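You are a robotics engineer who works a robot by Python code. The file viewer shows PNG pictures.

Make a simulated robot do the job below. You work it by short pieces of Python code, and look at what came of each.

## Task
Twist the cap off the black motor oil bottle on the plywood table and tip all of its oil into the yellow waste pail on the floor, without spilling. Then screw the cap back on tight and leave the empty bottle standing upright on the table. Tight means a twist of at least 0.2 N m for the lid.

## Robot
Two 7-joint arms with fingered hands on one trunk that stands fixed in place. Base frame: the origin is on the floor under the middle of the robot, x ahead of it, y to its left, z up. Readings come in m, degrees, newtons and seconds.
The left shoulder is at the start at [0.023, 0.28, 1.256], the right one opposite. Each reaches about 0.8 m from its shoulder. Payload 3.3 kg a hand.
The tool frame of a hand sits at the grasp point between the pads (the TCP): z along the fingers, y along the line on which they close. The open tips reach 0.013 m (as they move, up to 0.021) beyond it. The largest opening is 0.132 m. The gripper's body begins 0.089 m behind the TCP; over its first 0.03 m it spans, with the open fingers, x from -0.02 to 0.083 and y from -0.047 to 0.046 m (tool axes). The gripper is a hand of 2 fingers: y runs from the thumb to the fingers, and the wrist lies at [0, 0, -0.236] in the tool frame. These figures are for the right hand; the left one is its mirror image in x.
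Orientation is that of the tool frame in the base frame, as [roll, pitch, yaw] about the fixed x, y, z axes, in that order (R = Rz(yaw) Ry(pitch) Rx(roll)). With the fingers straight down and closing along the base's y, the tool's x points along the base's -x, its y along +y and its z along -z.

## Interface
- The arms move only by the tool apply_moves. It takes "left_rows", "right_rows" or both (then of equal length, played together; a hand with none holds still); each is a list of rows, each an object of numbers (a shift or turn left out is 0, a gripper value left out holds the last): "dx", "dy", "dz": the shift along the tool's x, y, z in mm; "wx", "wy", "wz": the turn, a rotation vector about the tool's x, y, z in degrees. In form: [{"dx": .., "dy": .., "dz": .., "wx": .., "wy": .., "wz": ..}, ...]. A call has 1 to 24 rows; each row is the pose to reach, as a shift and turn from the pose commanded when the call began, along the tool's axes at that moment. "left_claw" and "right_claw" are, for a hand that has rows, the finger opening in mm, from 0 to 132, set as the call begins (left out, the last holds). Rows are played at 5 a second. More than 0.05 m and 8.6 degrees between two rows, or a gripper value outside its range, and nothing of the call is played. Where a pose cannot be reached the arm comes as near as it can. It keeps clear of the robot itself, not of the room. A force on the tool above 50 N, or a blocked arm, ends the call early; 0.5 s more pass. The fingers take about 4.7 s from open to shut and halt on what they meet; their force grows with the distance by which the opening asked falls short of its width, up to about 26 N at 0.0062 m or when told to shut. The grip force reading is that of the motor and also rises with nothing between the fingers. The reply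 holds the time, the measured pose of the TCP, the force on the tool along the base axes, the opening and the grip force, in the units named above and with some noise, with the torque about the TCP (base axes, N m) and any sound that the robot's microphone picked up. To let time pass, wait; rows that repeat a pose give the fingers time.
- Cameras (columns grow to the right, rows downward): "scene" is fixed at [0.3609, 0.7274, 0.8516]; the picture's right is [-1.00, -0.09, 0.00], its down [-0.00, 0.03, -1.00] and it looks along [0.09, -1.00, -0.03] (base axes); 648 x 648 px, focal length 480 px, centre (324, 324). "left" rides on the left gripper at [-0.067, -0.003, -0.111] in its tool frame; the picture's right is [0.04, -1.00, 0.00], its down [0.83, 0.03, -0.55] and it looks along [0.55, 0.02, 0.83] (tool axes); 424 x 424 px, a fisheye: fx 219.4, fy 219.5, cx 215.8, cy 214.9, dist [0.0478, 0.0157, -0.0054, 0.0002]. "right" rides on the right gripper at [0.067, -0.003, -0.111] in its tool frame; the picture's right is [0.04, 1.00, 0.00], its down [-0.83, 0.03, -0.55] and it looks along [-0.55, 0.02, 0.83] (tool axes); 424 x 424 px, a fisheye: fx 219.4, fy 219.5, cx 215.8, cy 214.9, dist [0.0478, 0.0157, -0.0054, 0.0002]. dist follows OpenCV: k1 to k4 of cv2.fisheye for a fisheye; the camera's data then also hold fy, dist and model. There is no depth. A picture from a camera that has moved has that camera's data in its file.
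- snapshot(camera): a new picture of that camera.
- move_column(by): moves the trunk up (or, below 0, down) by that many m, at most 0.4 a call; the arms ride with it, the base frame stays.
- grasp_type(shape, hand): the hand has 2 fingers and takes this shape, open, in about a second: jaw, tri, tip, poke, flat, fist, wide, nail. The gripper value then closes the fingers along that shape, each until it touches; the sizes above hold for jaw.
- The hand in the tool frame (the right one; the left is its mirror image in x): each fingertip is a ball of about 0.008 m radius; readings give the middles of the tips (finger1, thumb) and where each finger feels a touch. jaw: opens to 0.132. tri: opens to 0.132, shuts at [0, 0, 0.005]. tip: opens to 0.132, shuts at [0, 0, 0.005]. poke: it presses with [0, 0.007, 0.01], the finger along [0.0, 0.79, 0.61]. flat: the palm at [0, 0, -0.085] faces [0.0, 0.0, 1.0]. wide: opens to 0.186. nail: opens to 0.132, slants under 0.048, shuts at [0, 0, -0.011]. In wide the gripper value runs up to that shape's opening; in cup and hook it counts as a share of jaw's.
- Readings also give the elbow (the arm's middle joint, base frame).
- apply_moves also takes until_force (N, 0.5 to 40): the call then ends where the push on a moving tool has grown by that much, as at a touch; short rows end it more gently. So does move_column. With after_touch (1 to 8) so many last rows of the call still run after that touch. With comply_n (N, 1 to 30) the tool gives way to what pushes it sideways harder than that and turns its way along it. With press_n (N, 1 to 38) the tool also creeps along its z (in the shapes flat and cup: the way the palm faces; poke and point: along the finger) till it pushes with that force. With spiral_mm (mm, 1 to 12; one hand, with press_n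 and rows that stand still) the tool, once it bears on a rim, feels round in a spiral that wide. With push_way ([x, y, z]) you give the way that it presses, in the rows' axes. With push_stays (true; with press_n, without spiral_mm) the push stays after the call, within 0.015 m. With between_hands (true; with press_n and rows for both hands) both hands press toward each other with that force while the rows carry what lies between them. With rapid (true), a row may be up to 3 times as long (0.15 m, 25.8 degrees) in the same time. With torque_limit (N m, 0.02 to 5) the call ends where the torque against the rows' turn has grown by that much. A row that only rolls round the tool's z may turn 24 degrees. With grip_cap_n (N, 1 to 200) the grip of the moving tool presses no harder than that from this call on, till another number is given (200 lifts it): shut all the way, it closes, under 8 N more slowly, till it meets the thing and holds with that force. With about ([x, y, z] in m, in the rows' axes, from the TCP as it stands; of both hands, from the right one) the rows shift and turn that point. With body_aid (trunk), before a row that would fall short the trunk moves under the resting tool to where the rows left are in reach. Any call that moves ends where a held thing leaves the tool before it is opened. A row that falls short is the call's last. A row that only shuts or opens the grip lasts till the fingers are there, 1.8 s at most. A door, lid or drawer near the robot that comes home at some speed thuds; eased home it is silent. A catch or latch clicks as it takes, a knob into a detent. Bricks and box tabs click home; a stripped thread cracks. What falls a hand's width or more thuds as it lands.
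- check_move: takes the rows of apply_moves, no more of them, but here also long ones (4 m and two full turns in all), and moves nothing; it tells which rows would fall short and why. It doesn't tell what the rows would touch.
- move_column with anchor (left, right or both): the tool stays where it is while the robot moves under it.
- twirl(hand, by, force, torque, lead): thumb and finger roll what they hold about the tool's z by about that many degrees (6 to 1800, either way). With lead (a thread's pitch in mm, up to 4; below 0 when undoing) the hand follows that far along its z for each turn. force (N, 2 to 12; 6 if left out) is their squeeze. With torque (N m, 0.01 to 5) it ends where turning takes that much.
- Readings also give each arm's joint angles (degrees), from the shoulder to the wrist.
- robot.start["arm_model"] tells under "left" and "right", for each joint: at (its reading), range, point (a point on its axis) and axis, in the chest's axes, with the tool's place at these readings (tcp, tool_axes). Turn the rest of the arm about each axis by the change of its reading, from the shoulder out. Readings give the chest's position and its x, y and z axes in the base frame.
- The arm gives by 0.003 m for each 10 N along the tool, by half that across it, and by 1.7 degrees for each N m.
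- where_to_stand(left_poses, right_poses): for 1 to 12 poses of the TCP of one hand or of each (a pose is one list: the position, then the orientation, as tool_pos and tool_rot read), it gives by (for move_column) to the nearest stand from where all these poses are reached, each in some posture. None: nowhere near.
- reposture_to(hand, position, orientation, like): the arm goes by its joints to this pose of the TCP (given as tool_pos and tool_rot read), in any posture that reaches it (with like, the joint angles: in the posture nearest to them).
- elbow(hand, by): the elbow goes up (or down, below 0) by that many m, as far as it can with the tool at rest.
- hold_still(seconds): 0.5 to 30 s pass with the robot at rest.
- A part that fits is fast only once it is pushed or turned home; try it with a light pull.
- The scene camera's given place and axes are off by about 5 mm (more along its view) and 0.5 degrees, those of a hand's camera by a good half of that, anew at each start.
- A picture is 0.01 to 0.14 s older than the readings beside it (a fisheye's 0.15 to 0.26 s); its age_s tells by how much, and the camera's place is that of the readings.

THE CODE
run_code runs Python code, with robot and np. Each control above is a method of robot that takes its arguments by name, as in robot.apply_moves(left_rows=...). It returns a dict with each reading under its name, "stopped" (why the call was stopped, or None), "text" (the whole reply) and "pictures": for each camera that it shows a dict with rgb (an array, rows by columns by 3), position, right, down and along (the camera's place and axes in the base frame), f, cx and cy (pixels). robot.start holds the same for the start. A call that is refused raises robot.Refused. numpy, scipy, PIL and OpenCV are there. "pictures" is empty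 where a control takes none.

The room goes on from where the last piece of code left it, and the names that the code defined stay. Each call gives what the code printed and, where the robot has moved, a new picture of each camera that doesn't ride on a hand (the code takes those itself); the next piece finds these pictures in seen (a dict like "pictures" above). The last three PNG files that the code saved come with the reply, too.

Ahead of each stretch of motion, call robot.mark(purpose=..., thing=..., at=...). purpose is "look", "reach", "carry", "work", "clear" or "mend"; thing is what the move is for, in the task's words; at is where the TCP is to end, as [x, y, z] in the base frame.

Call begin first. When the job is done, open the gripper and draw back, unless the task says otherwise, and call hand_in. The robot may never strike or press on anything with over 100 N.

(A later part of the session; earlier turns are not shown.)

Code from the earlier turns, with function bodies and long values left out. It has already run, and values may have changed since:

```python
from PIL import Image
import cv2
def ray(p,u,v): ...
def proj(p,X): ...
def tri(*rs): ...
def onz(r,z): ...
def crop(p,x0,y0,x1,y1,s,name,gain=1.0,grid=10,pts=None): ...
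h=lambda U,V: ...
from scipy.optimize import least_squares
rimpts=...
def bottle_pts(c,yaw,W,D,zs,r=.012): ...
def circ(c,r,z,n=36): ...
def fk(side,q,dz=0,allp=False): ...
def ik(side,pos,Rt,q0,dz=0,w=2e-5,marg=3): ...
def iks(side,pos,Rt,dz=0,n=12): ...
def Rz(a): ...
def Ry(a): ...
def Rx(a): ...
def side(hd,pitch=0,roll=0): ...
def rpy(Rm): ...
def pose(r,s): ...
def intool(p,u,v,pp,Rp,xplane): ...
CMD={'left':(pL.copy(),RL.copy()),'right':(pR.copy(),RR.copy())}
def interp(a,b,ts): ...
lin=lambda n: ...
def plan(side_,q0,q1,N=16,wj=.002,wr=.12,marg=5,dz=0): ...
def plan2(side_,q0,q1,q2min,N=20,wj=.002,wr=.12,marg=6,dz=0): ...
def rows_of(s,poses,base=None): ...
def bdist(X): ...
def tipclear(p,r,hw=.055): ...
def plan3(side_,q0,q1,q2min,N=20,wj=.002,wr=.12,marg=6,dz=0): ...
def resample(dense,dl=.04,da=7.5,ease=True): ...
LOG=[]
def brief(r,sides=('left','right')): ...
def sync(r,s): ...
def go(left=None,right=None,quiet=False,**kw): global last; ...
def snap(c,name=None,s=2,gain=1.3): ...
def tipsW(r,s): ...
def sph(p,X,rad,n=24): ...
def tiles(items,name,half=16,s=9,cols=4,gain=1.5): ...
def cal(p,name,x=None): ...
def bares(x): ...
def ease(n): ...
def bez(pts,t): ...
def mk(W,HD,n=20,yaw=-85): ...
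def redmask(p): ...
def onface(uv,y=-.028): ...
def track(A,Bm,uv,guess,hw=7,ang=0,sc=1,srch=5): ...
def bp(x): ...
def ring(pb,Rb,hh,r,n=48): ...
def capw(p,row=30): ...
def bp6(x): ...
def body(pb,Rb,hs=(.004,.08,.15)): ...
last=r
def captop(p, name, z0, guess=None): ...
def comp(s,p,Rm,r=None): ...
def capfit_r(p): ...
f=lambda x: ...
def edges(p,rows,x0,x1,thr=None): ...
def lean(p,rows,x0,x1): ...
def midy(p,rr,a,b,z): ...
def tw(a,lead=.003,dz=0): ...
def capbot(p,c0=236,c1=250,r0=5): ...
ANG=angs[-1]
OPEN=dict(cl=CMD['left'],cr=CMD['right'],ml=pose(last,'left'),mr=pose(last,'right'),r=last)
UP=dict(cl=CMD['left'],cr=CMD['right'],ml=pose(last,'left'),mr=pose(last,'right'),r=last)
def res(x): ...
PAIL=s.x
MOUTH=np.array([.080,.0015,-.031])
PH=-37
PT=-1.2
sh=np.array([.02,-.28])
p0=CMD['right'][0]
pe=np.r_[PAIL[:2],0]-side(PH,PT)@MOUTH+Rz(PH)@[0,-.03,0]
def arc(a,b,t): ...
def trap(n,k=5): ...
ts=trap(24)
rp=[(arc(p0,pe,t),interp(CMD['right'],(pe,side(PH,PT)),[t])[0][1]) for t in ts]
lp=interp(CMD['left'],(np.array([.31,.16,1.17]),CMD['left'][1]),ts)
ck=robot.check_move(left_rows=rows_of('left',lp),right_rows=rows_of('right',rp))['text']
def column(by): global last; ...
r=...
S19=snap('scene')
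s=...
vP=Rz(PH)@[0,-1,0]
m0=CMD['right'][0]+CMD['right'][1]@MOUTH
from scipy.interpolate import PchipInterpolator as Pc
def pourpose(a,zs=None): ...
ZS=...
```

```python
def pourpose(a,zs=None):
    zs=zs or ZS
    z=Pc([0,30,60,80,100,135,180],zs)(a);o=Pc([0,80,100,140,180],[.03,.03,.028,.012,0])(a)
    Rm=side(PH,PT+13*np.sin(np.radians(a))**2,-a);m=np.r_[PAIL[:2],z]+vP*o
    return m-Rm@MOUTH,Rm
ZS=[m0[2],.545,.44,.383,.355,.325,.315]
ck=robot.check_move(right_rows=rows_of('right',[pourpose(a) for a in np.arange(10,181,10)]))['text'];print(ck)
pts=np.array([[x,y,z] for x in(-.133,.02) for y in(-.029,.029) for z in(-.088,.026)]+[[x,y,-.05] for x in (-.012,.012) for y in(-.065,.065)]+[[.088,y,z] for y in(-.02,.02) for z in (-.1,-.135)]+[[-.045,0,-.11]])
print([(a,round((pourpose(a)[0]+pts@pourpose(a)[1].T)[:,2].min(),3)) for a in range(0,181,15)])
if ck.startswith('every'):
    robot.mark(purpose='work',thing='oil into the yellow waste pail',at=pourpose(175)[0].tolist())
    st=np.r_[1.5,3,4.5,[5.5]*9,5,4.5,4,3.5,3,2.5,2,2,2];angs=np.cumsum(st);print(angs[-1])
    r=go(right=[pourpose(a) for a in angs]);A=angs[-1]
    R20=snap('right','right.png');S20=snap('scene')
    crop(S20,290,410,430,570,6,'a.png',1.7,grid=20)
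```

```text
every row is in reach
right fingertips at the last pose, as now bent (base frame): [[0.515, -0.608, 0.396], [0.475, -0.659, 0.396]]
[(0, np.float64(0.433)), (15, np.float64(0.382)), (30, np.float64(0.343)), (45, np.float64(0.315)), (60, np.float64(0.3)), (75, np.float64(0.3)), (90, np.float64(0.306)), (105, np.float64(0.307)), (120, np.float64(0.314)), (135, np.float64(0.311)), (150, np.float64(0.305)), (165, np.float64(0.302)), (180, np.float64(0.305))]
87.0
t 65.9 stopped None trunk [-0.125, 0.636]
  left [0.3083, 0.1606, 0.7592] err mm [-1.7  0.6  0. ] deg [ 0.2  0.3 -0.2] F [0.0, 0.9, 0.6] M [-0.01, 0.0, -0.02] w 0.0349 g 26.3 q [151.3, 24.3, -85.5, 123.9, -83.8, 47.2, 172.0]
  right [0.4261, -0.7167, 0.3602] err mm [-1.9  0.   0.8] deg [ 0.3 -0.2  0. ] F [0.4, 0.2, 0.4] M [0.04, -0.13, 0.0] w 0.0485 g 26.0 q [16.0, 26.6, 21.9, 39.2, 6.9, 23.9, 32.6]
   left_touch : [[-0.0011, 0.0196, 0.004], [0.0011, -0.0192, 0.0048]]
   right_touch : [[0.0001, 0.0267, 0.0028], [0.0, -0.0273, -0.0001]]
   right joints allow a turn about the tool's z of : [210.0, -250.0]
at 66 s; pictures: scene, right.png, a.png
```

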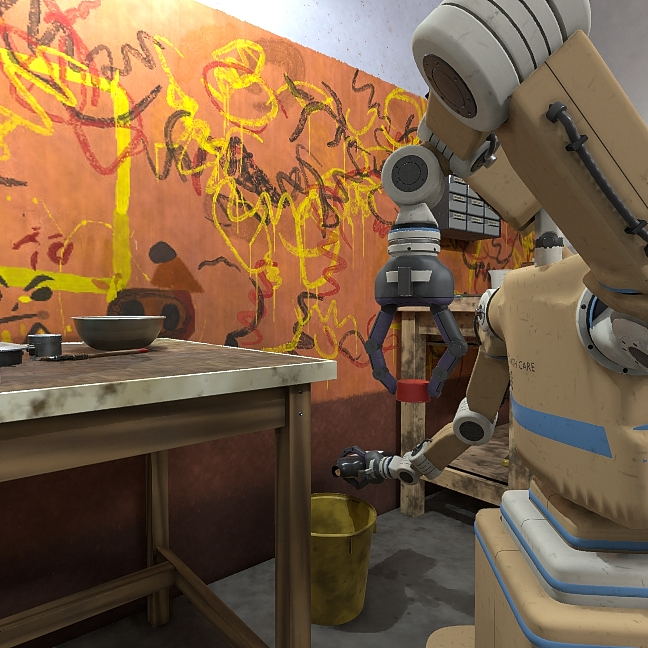

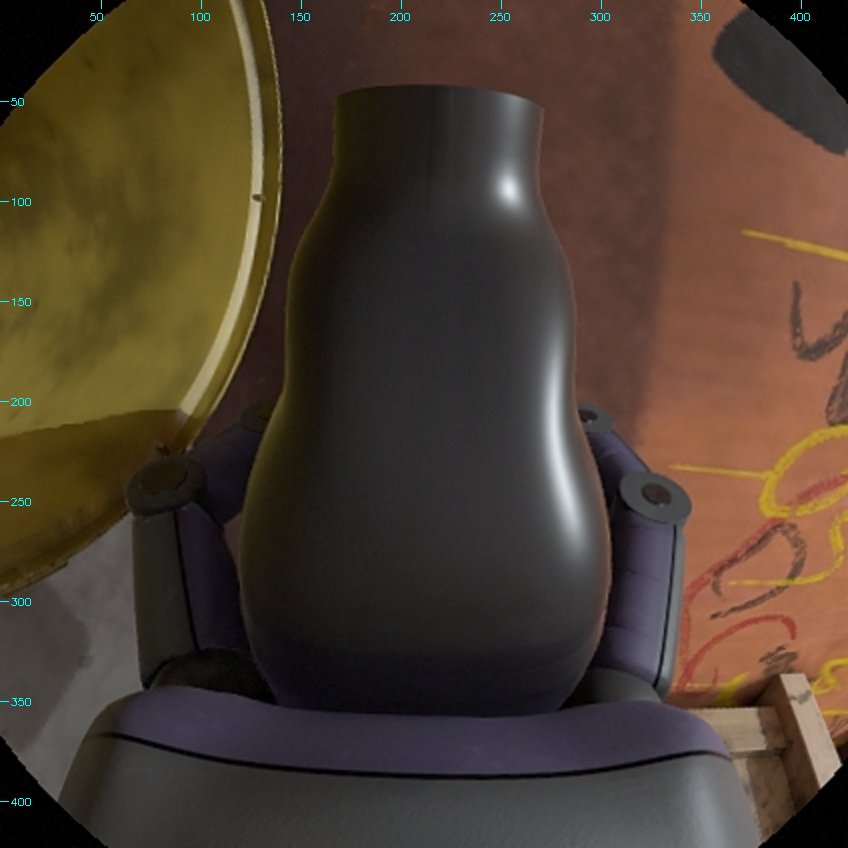

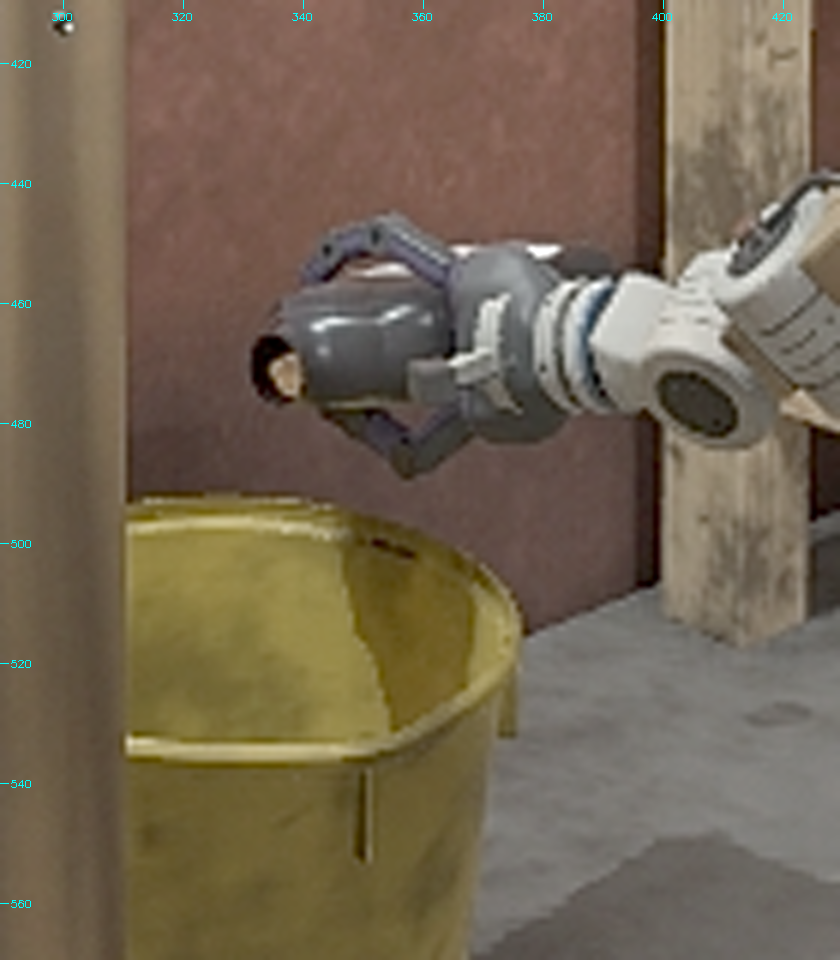

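```python
crop(R20,0,0,300,330,3,'b.png',1.5,grid=50,pts=proj(cal(R20,'right'),circ(PAIL,PAIL[3],PAIL[2],120)))
angs=A+np.arange(1,17)*1.0
r=go(right=[pourpose(a) for a in angs]);A=angs[-1]
R21=snap('right','right.png');S21=snap('scene')
crop(S21,290,410,430,570,6,'a.png',1.7,grid=20)
```

```text
t 71.2 stopped None trunk [-0.125, 0.636]
  left [0.3083, 0.1606, 0.7592] err mm [-1.7  0.6  0. ] deg [ 0.2  0.3 -0.2] F [0.7, 0.5, 0.1] M [-0.01, -0.01, 0.0] w 0.0349 g 26.4 q [151.3, 24.3, -85.5, 123.9, -83.8, 47.2, 172.0]
  right [0.4323, -0.7173, 0.362] err mm [-1.5 -0.9  0. ] deg [ 0.1 -0.2 -0.1] F [0.8, 0.5, -0.9] M [-0.03, -0.03, -0.02] w 0.0485 g 26.2 q [17.8, 27.8, 16.1, 36.2, 12.2, 24.8, 21.7]
   left_touch : [[-0.0007, 0.0193, 0.0036], [0.0012, -0.0202, 0.0034]]
   right_touch : [[-0.0001, 0.0267, 0.0028], [0.0004, -0.0272, -0.0001]]
   right joints allow a turn about the tool's z of : [220.0, -230.0]
at 72 s; pictures: scene, b.png, right.png, a.png
```

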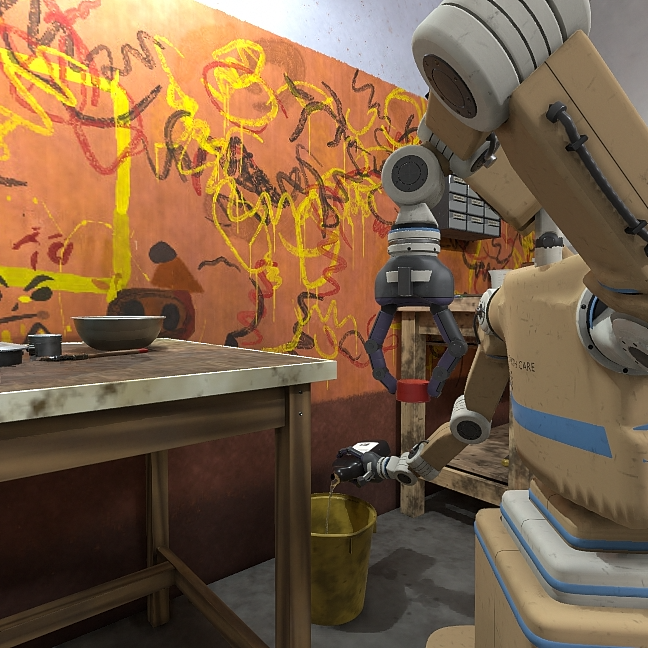

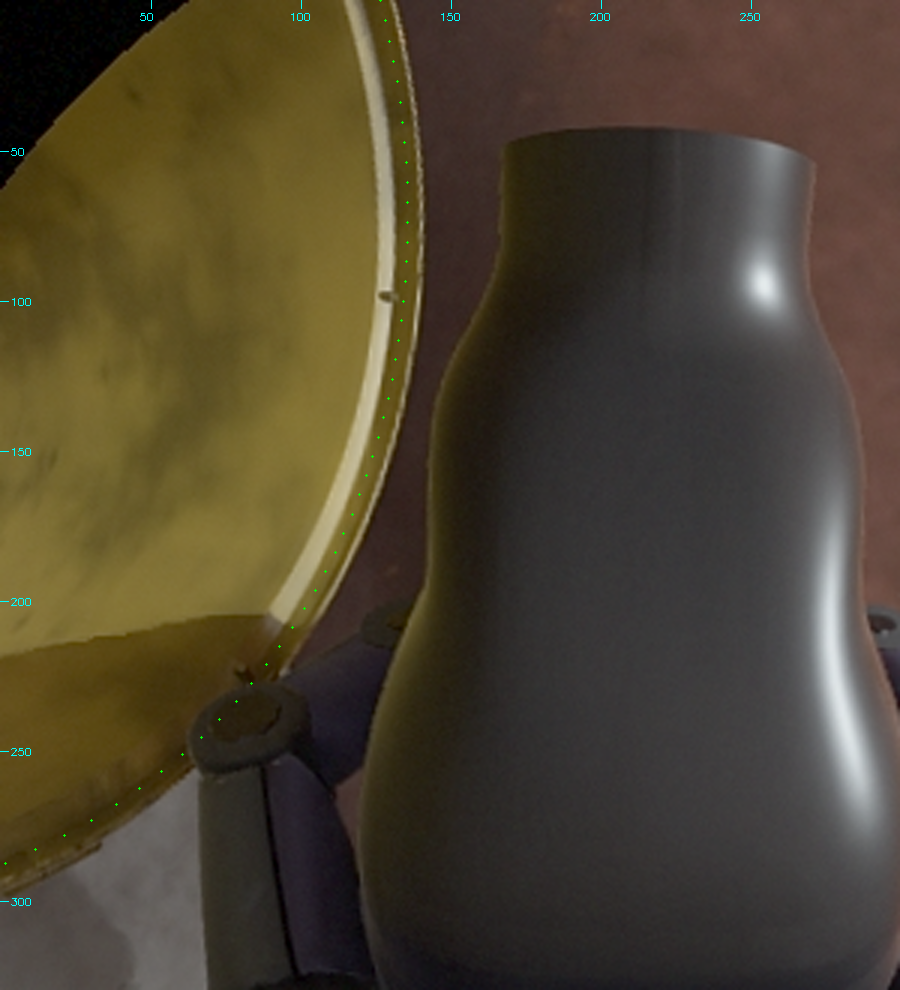

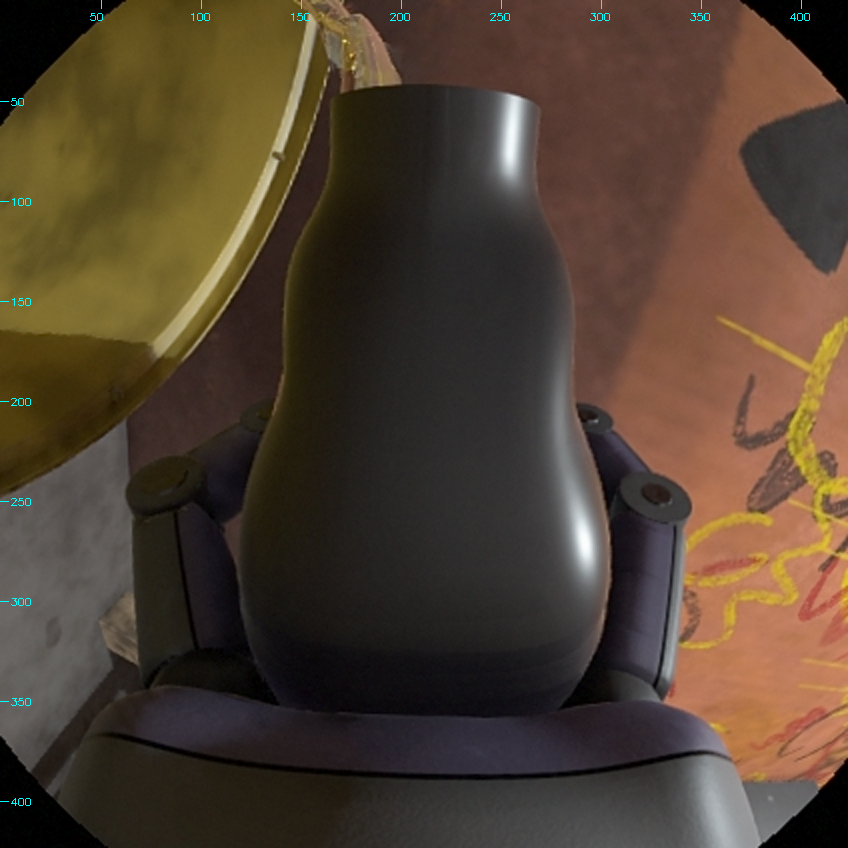

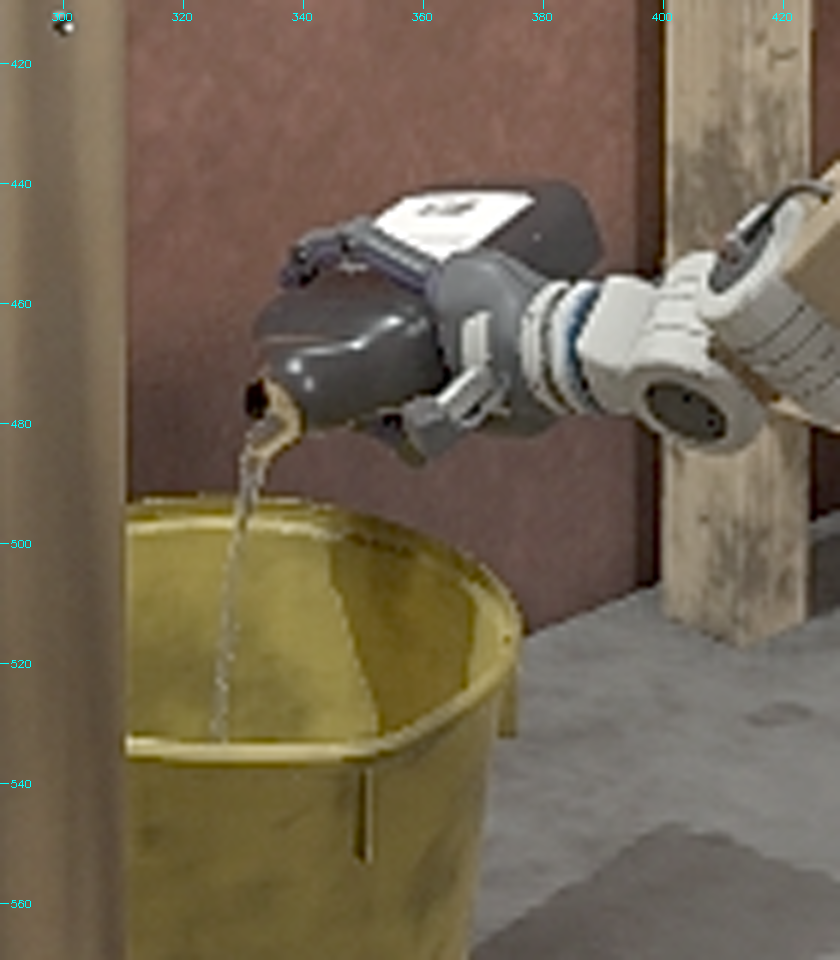

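```python
fr=[]
def grab():
    a=snap('right');b=snap('scene')
    fr.append(np.vstack([cv2.resize(b['rgb'][420:560,295:415],(360,420),interpolation=cv2.INTER_CUBIC),cv2.resize(a['rgb'][0:120,125:305],(360,240),interpolation=cv2.INTER_CUBIC)]))
def show(name='a.png'): Image.fromarray(((np.hstack(fr[-4:])/255.)**(1/1.6)*255).astype(np.uint8)).save(name)
angs=A+np.cumsum(np.linspace(.7,1.3,22))
r=go(right=[pourpose(a) for a in angs]);A=angs[-1];grab()
angs=A+np.cumsum(np.r_[np.linspace(1.4,3,20),2,1])
r=go(right=[pourpose(a) for a in angs]);A=angs[-1];grab();print(A)
last=robot.hold_still(seconds=2);grab();show()
```

```text
t 80.6 stopped None trunk [-0.125, 0.636]
  left [0.3083, 0.1606, 0.7593] err mm [-1.7  0.6  0.1] deg [ 0.2  0.3 -0.2] F [-0.9, 0.1, 0.2] M [0.0, 0.03, 0.0] w 0.0349 g 25.5 q [151.3, 24.2, -85.5, 123.9, -83.8, 47.2, 172.0]
  right [0.4469, -0.7026, 0.3723] err mm [-1.8 -1.   1.5] deg [-0.2 -0.   0.1] F [-0.1, -1.0, 0.4] M [-0.03, -0.04, -0.03] w 0.0485 g 26.3 q [20.3, 26.8, 8.2, 33.9, 21.7, 26.6, 5.5]
   left_touch : [[-0.001, 0.019, 0.0035], [0.0008, -0.0203, 0.0039]]
   right_touch : [[-0.0007, 0.0269, 0.0034], [0.0006, -0.0264, 0.0007]]
   right joints allow a turn about the tool's z of : [240.0, -200.0]
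t 85.5 stopped None trunk [-0.125, 0.636]
  left [0.3083, 0.1607, 0.7592] err mm [-1.7  0.7  0. ] deg [ 0.2  0.3 -0.2] F [1.0, 0.3, -0.4] M [-0.04, -0.03, -0.02] w 0.0349 g 25.7 q [151.3, 24.2, -85.5, 123.9, -83.8, 47.3, 172.0]
  right [0.4838, -0.6408, 0.3964] err mm [-1.6  0.5  1.5] deg [-0.2  0.1  0.2] F [-0.2, 1.1, -0.4] M [-0.01, -0.01, -0.02] w 0.048 g 26.1 q [27.3, 20.8, -6.8, 27.4, 43.2, 28.7, -31.4]
   left_touch : [[-0.0013, 0.0184, 0.0042], [0.0015, -0.0201, 0.0036]]
   right_touch : [[0.0004, 0.0273, 0.0024], [-0.0006, -0.0268, -0.0005]]
   right joints allow a turn about the tool's z of : [300.0, -150.0]
172.0
at 88 s; pictures: scene, a.png
```

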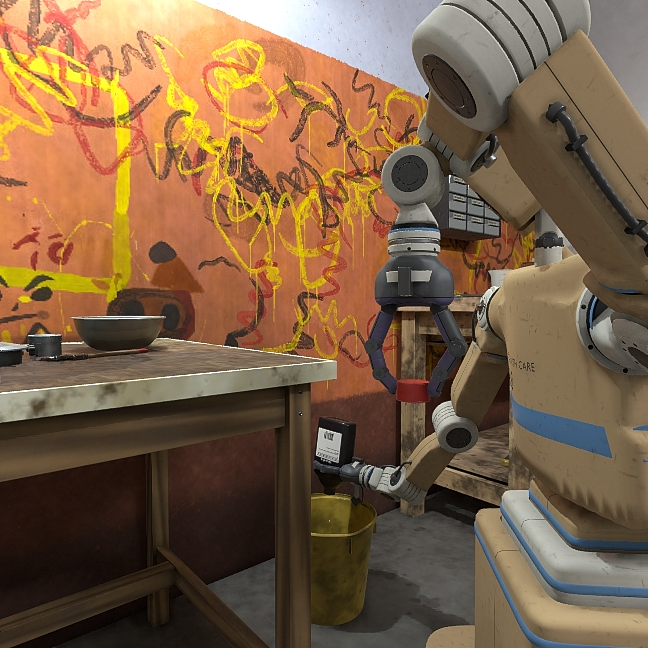

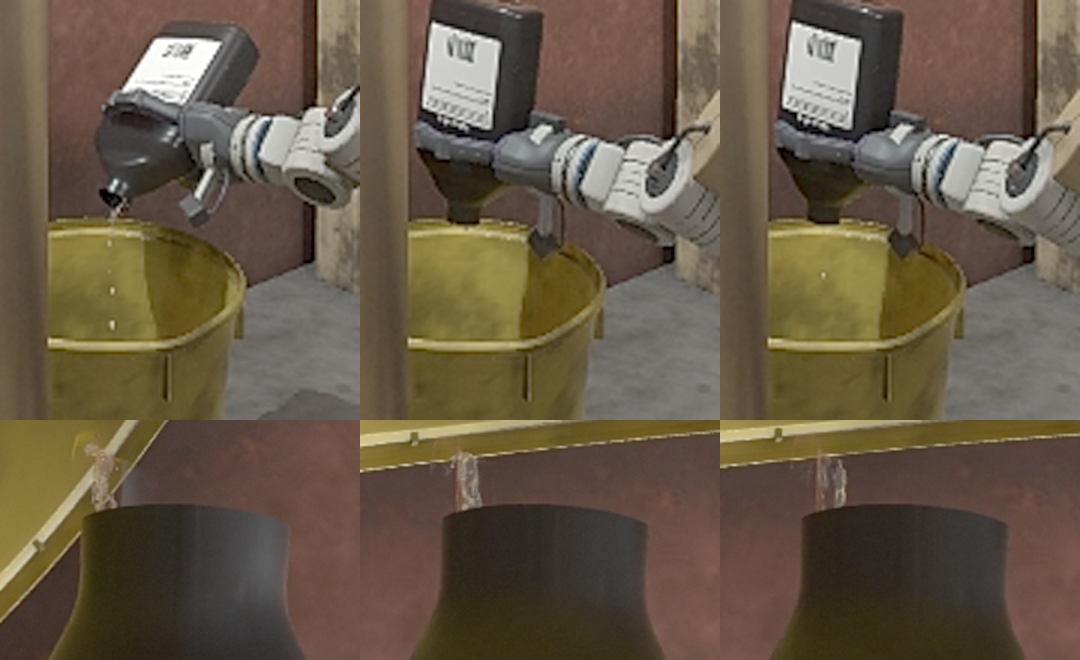

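```python
fr=[]
for i in range(2):
    last=robot.hold_still(seconds=3);grab()
print(last['t']);show()
```

```text
97.7
at 98 s; pictures: scene, a.png
```

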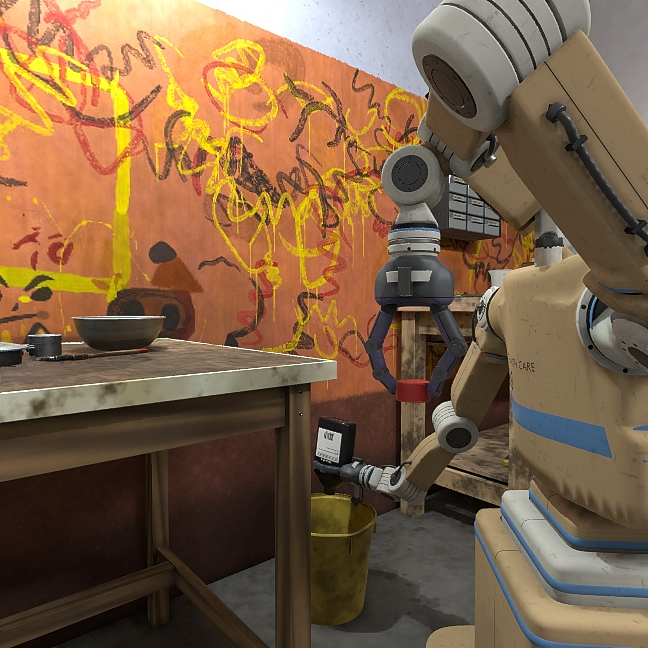

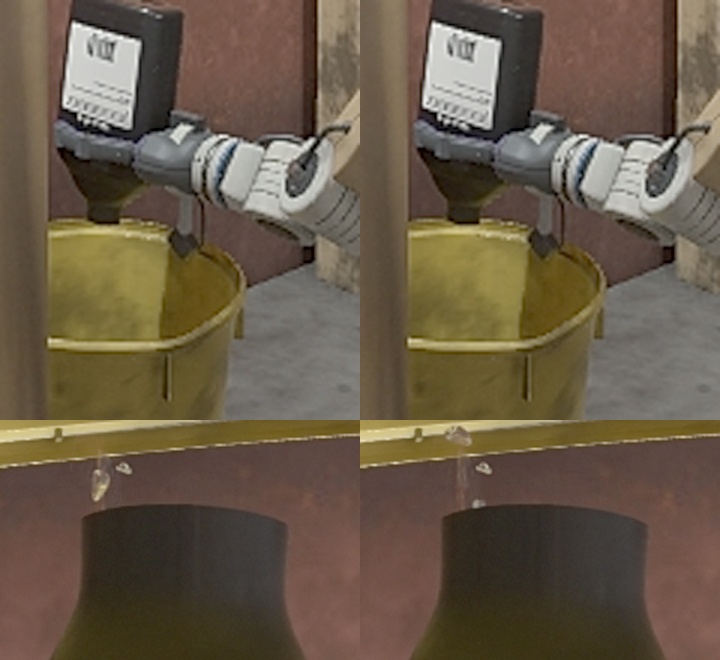

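```python
fr=[]
for i in range(2):
    last=robot.hold_still(seconds=4);grab()
print(last['t']);show()
```

```text
105.7
at 106 s; pictures: scene, a.png
```

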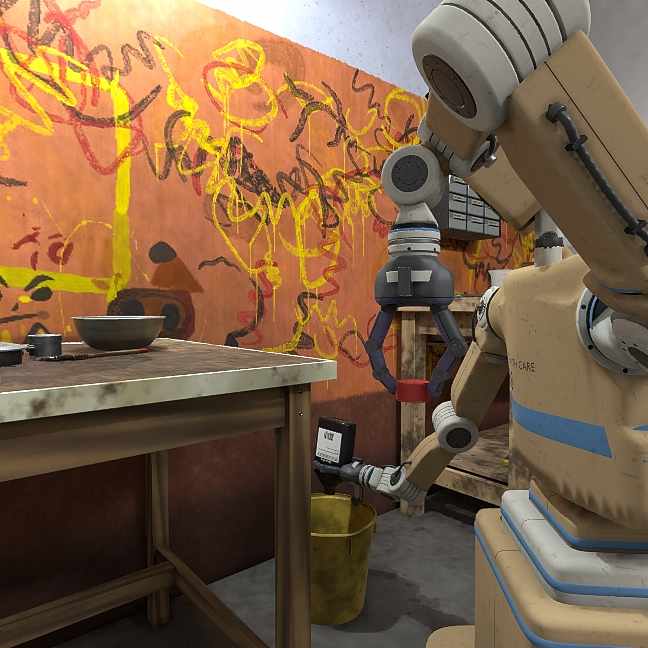

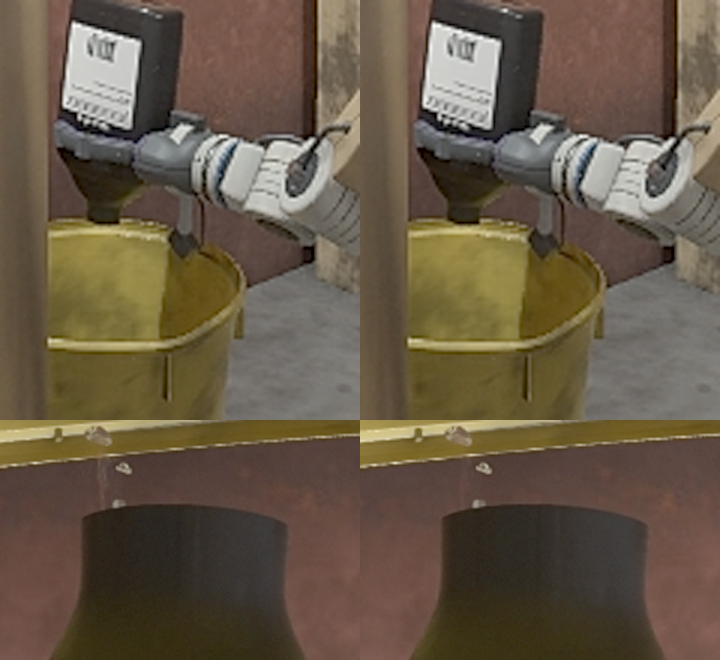

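```python
fr=[]
last=robot.hold_still(seconds=10);grab()
print(last['t']);show()
```

```text
115.7
at 116 s; pictures: scene, a.png
```

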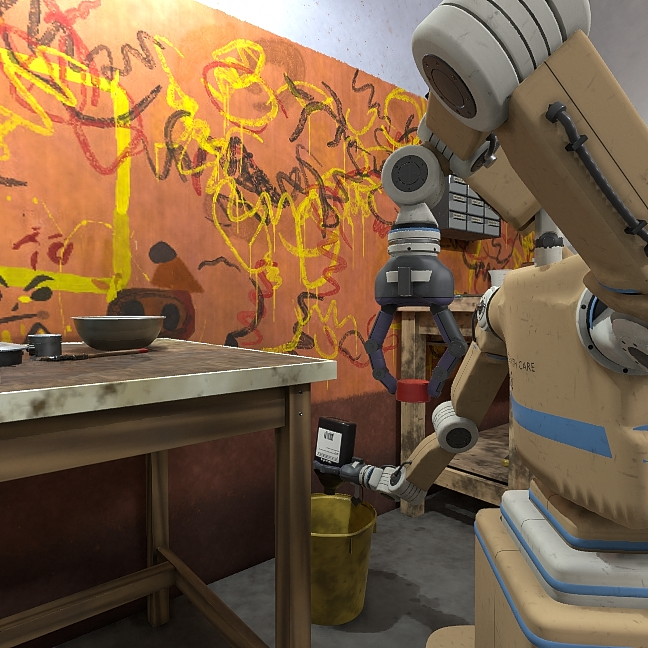

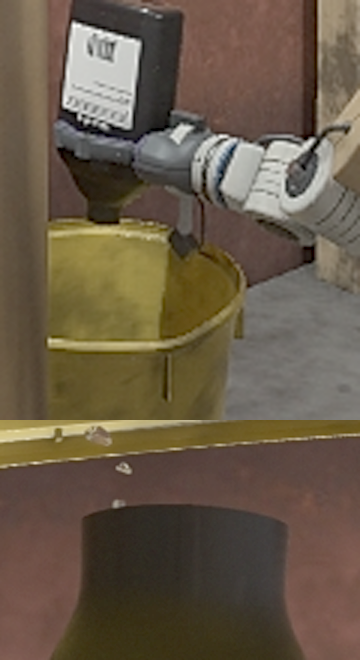

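```python
last=robot.hold_still(seconds=8);grab()
print(last['t']);show()
```

```text
123.7
at 124 s; pictures: scene, a.png
```

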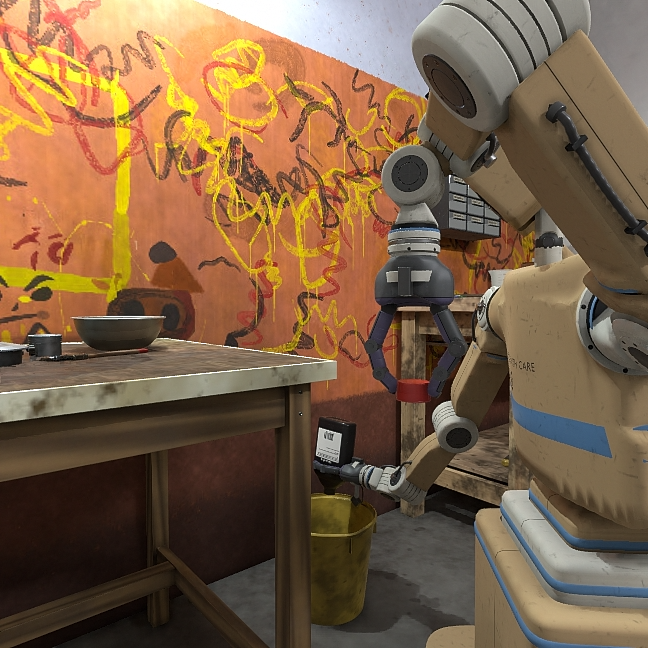

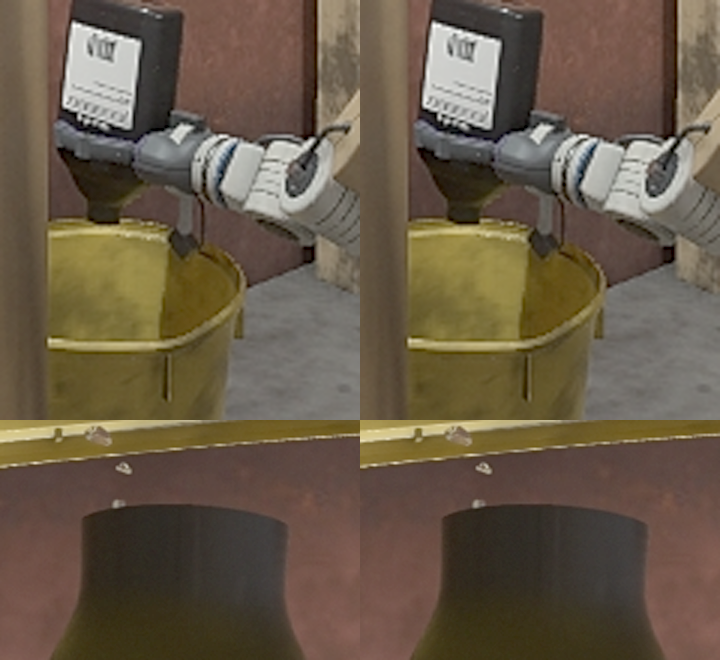

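```python
ts=trap(24,2);angs=A*(1-ts)
rp=[pourpose(a) for a in angs]
rw=rows_of('right',rp);w=np.array([[x['wx'],x['wy'],x['wz']] for x in rw]);print(np.linalg.norm(np.diff(w,axis=0),axis=1).max())
ck=robot.check_move(right_rows=rw)['text'];print(ck)
if ck.startswith('every'):
    robot.mark(purpose='work',thing='empty oil bottle, back upright',at=rp[-1][0].tolist())
    r=go(right=rp)
    R22=snap('right','right.png');S22=snap('scene')
    crop(S22,270,380,450,640,4,'a.png',1.7,grid=20)
```

```text
8.150867893062978
every row is in reach
right fingertips at the last pose, as now bent (base frame): [[0.463, -0.683, 0.568], [0.5, -0.632, 0.568]]
t 129.0 stopped None trunk [-0.125, 0.636]
  left [0.3083, 0.1607, 0.7592] err mm [-1.7  0.7  0. ] deg [ 0.2  0.3 -0.2] F [-0.4, 0.1, 0.2] M [0.0, -0.04, -0.05] w 0.0355 g 25.8 q [151.3, 24.2, -85.5, 123.8, -83.8, 47.3, 172.0]
  right [0.4799, -0.6543, 0.568] err mm [ 0.4 -0.2  0.4] deg [-0.1  0.3 -0.2] F [0.2, -0.1, 0.0] M [0.01, -0.02, 0.04] w 0.048 g 25.8 q [16.0, 4.1, 47.3, 96.2, -10.2, -7.7, 93.9]
   left_touch : [[-0.0008, 0.0192, 0.0042], [0.0011, -0.0194, 0.0045]]
   right_touch : [[0.0, 0.0283, 0.0033], [0.0004, -0.0273, -0.0005]]
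   right joints allow a turn about the tool's z of : [130.0, -320.0]
at 129 s; pictures: scene, right.png, a.png
```

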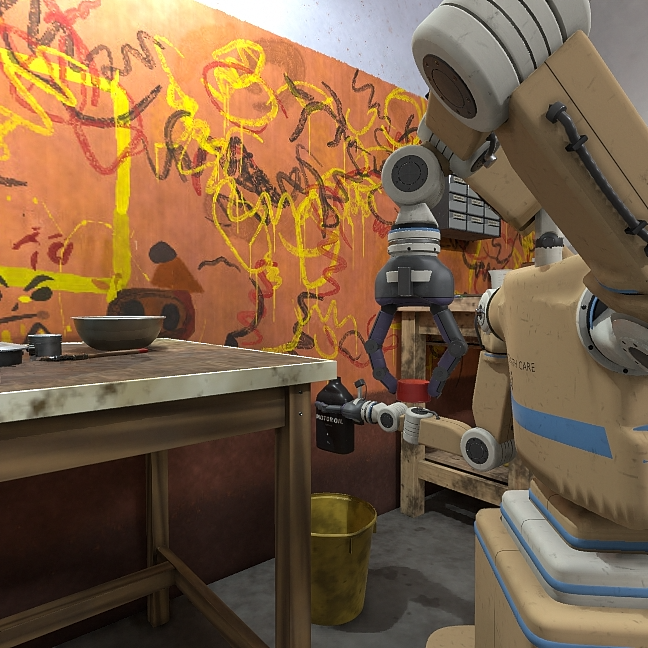

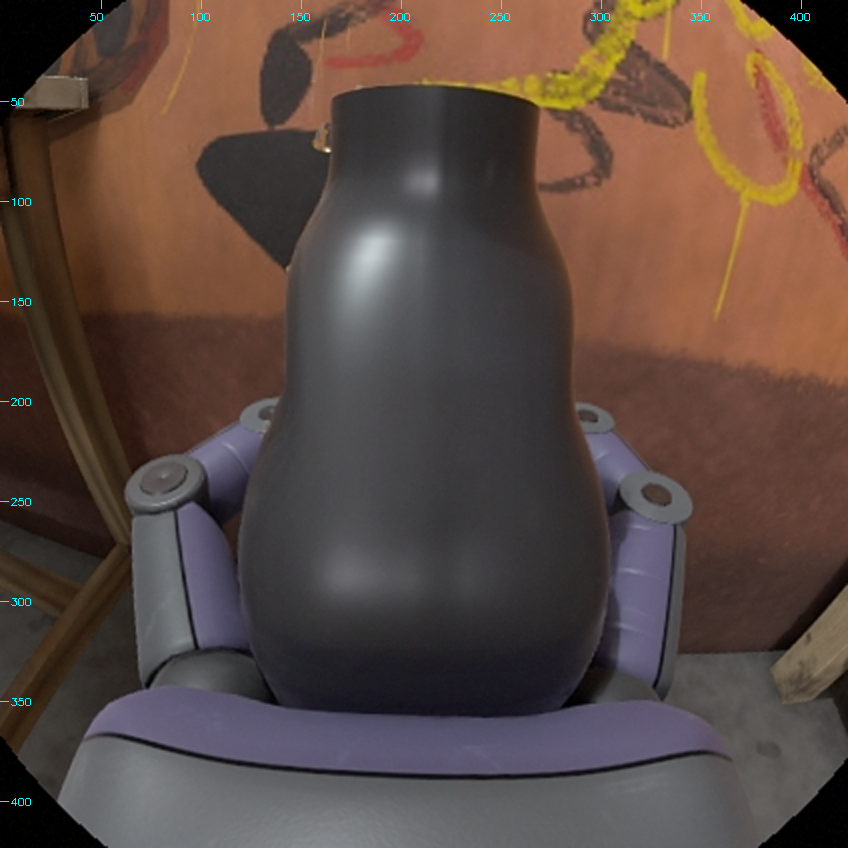

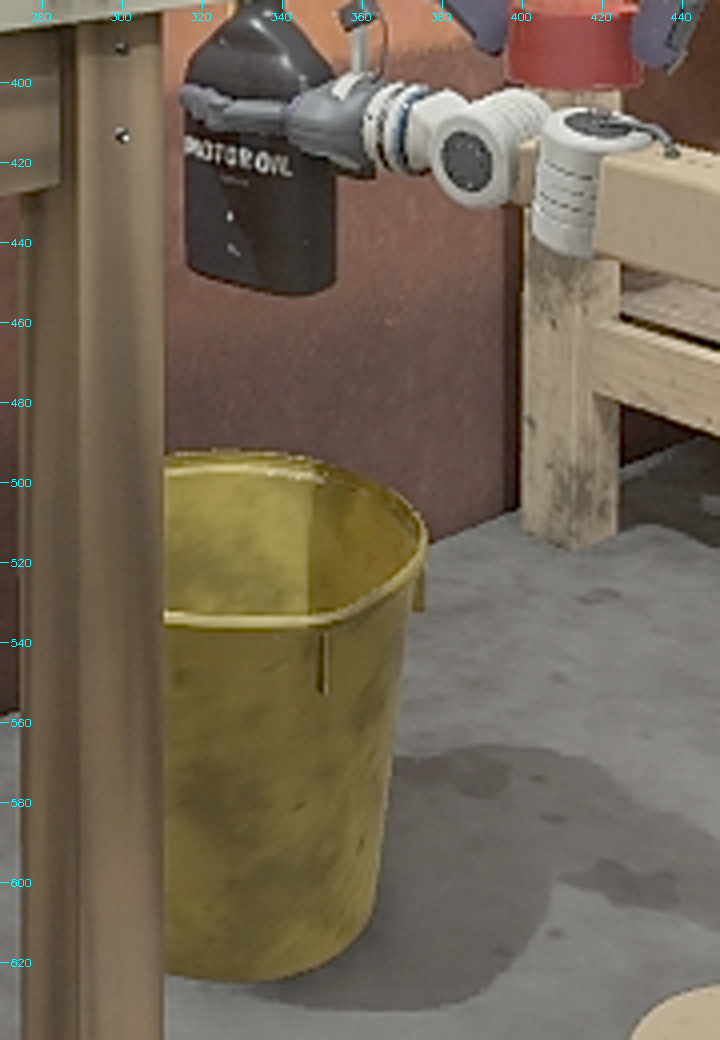

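```python
robot.mark(purpose='carry',thing='empty oil bottle to its cap',at=UP['mr'][0].tolist())
r=column(.4)
R23=snap('right','right.png');L23=snap('left','left.png')
```

```text
t 134.4 stopped None trunk [-0.525, 0.236]
  left [0.3082, 0.1604, 1.1593] err mm [-1.8  0.4  0.1] deg [-0.3  0.  -0.1] F [0.9, 0.4, 0.2] M [0.03, -0.01, -0.01] w 0.0355 g 25.6 q [136.6, 21.6, -96.1, 112.1, -83.7, 43.1, 158.7]
  right [0.4779, -0.6543, 0.9684] err mm [-1.6 -0.2  0.8] deg [-0.  -0.1 -0.1] F [0.8, 0.3, 0.5] M [0.02, -0.03, 0.04] w 0.048 g 25.4 q [12.4, 3.4, 48.9, 85.7, -11.6, -5.5, 84.9]
   left_touch : [[-0.0011, 0.0192, 0.0045], [0.0017, -0.0194, 0.0034]]
   right_touch : [[-0.0001, 0.0276, 0.0029], [-0.0004, -0.027, 0.0002]]
at 134 s; pictures: scene, right.png, left.png
```

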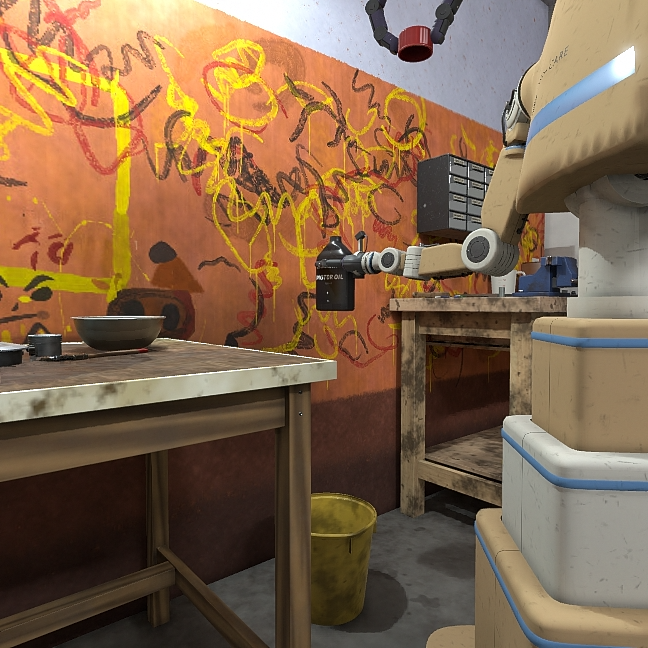

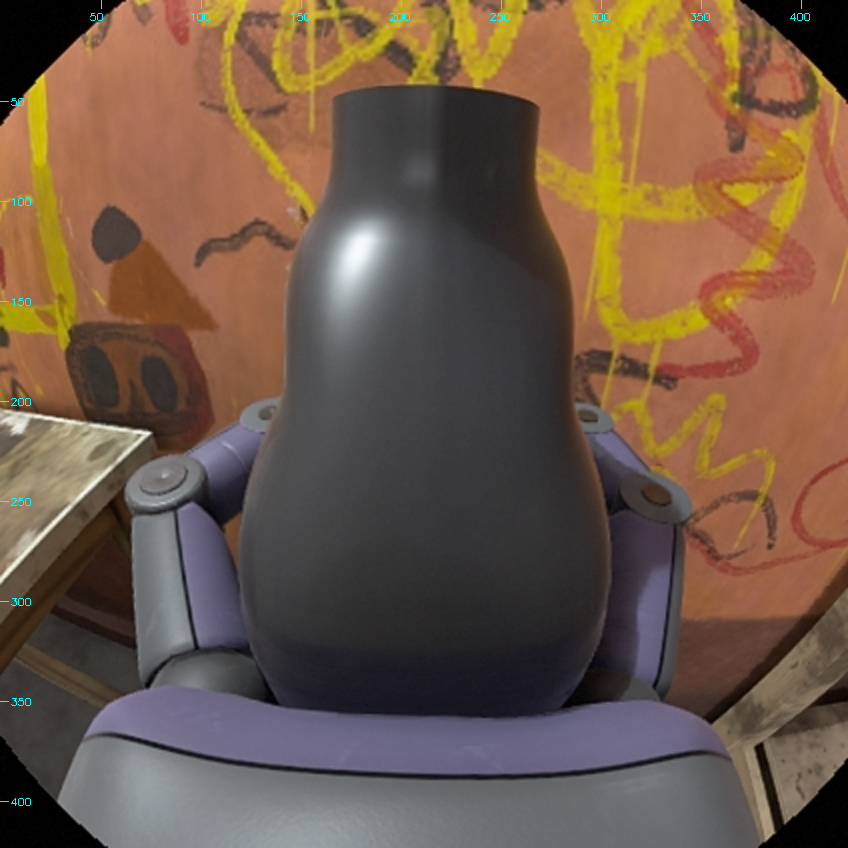

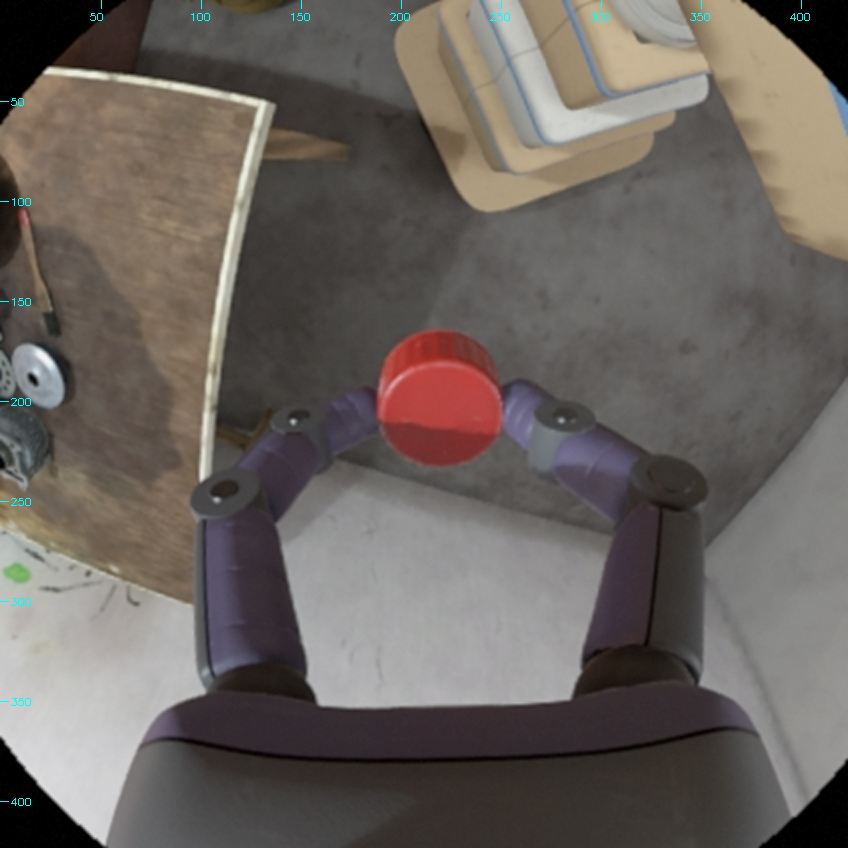

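```python
ts=trap(24)
p0=CMD['right'][0]
rp=[(arc(p0,UP['cr'][0],t),interp(CMD['right'],UP['cr'],[t])[0][1]) for t in ts]
le=tw(ANG,dz=.012);l0=CMD['left']
lp=[(bez([l0[0],le[0]+[0,0,.05],le[0]],t),le[1]) for t in ts]
ck=robot.check_move(left_rows=rows_of('left',lp),right_rows=rows_of('right',rp))['text'];print(ck)
if ck.startswith('every'):
    r=go(left=lp,right=rp)
    L24=snap('left');R24=snap('right','right.png');S24=snap('scene')
    crop(S24,305,95,405,215,9,'a.png',1.6)
    crop(L24,140,90,340,250,5,'b.png',1.5)
    for k,rr in [('open',OPEN['r']),('up',UP['r']),('now',r)]:
        pl,Rl=pose(rr,'left');pr,Rr=pose(rr,'right');print(k,(pl-pr-Rr@MOUTH)*1000,Rl[:,2],Rr[:,0])
```

```text
every row is in reach
left fingertips at the last pose, as now bent (base frame): [[0.402, 0.037, 1.079], [0.358, 0.055, 1.079]]
right fingertips at the last pose, as now bent (base frame): [[0.428, 0.057, 0.978], [0.376, 0.093, 0.978]]
t 139.7 stopped None trunk [-0.525, 0.236]
  left [0.3788, 0.0489, 1.0834] err mm [-4.1  5.1 -0.5] deg [ 0.   0.5 -0.1] F [-10.5, 7.9, 3.6] M [0.08, 0.15, -0.05] w 0.036 g 26.1 q [129.4, -5.1, -113.4, 83.8, -67.4, 41.1, 157.1]
  right [0.403, 0.0681, 0.9766] err mm [ 2.8 -3.6 -1.8] deg [1.2 1.8 0.3] F [10.7, -7.6, 0.6] M [0.87, 0.8, 0.44] w 0.0465 g 25.6 q [-2.8, -7.4, -15.9, 100.7, -40.0, -11.0, 91.7]
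   left_touch : [[-0.001, 0.0141, 0.0031], [-0.0001, -0.0245, 0.0041]]
   right_touch : [[0.0011, 0.0302, 0.0028], [-0.0016, -0.025, -0.0013]]
   left joints allow a turn about the tool's z of : [350.0, -20.0]
   right joints allow a turn about the tool's z of : [10.0, -300.0]
open [-0.76  -0.734 14.107] [-0.002  0.001 -1.   ] [-0.012 -0.015  1.   ]
up [-1.556  0.26  45.563] [ 0.001  0.003 -1.   ] [-0.013 -0.016  1.   ]
now [-9.304 10.162 27.559] [-0.005  0.002 -1.   ] [ 0.02  -0.039  0.999]
at 140 s; pictures: scene, right.png, a.png, b.png
```

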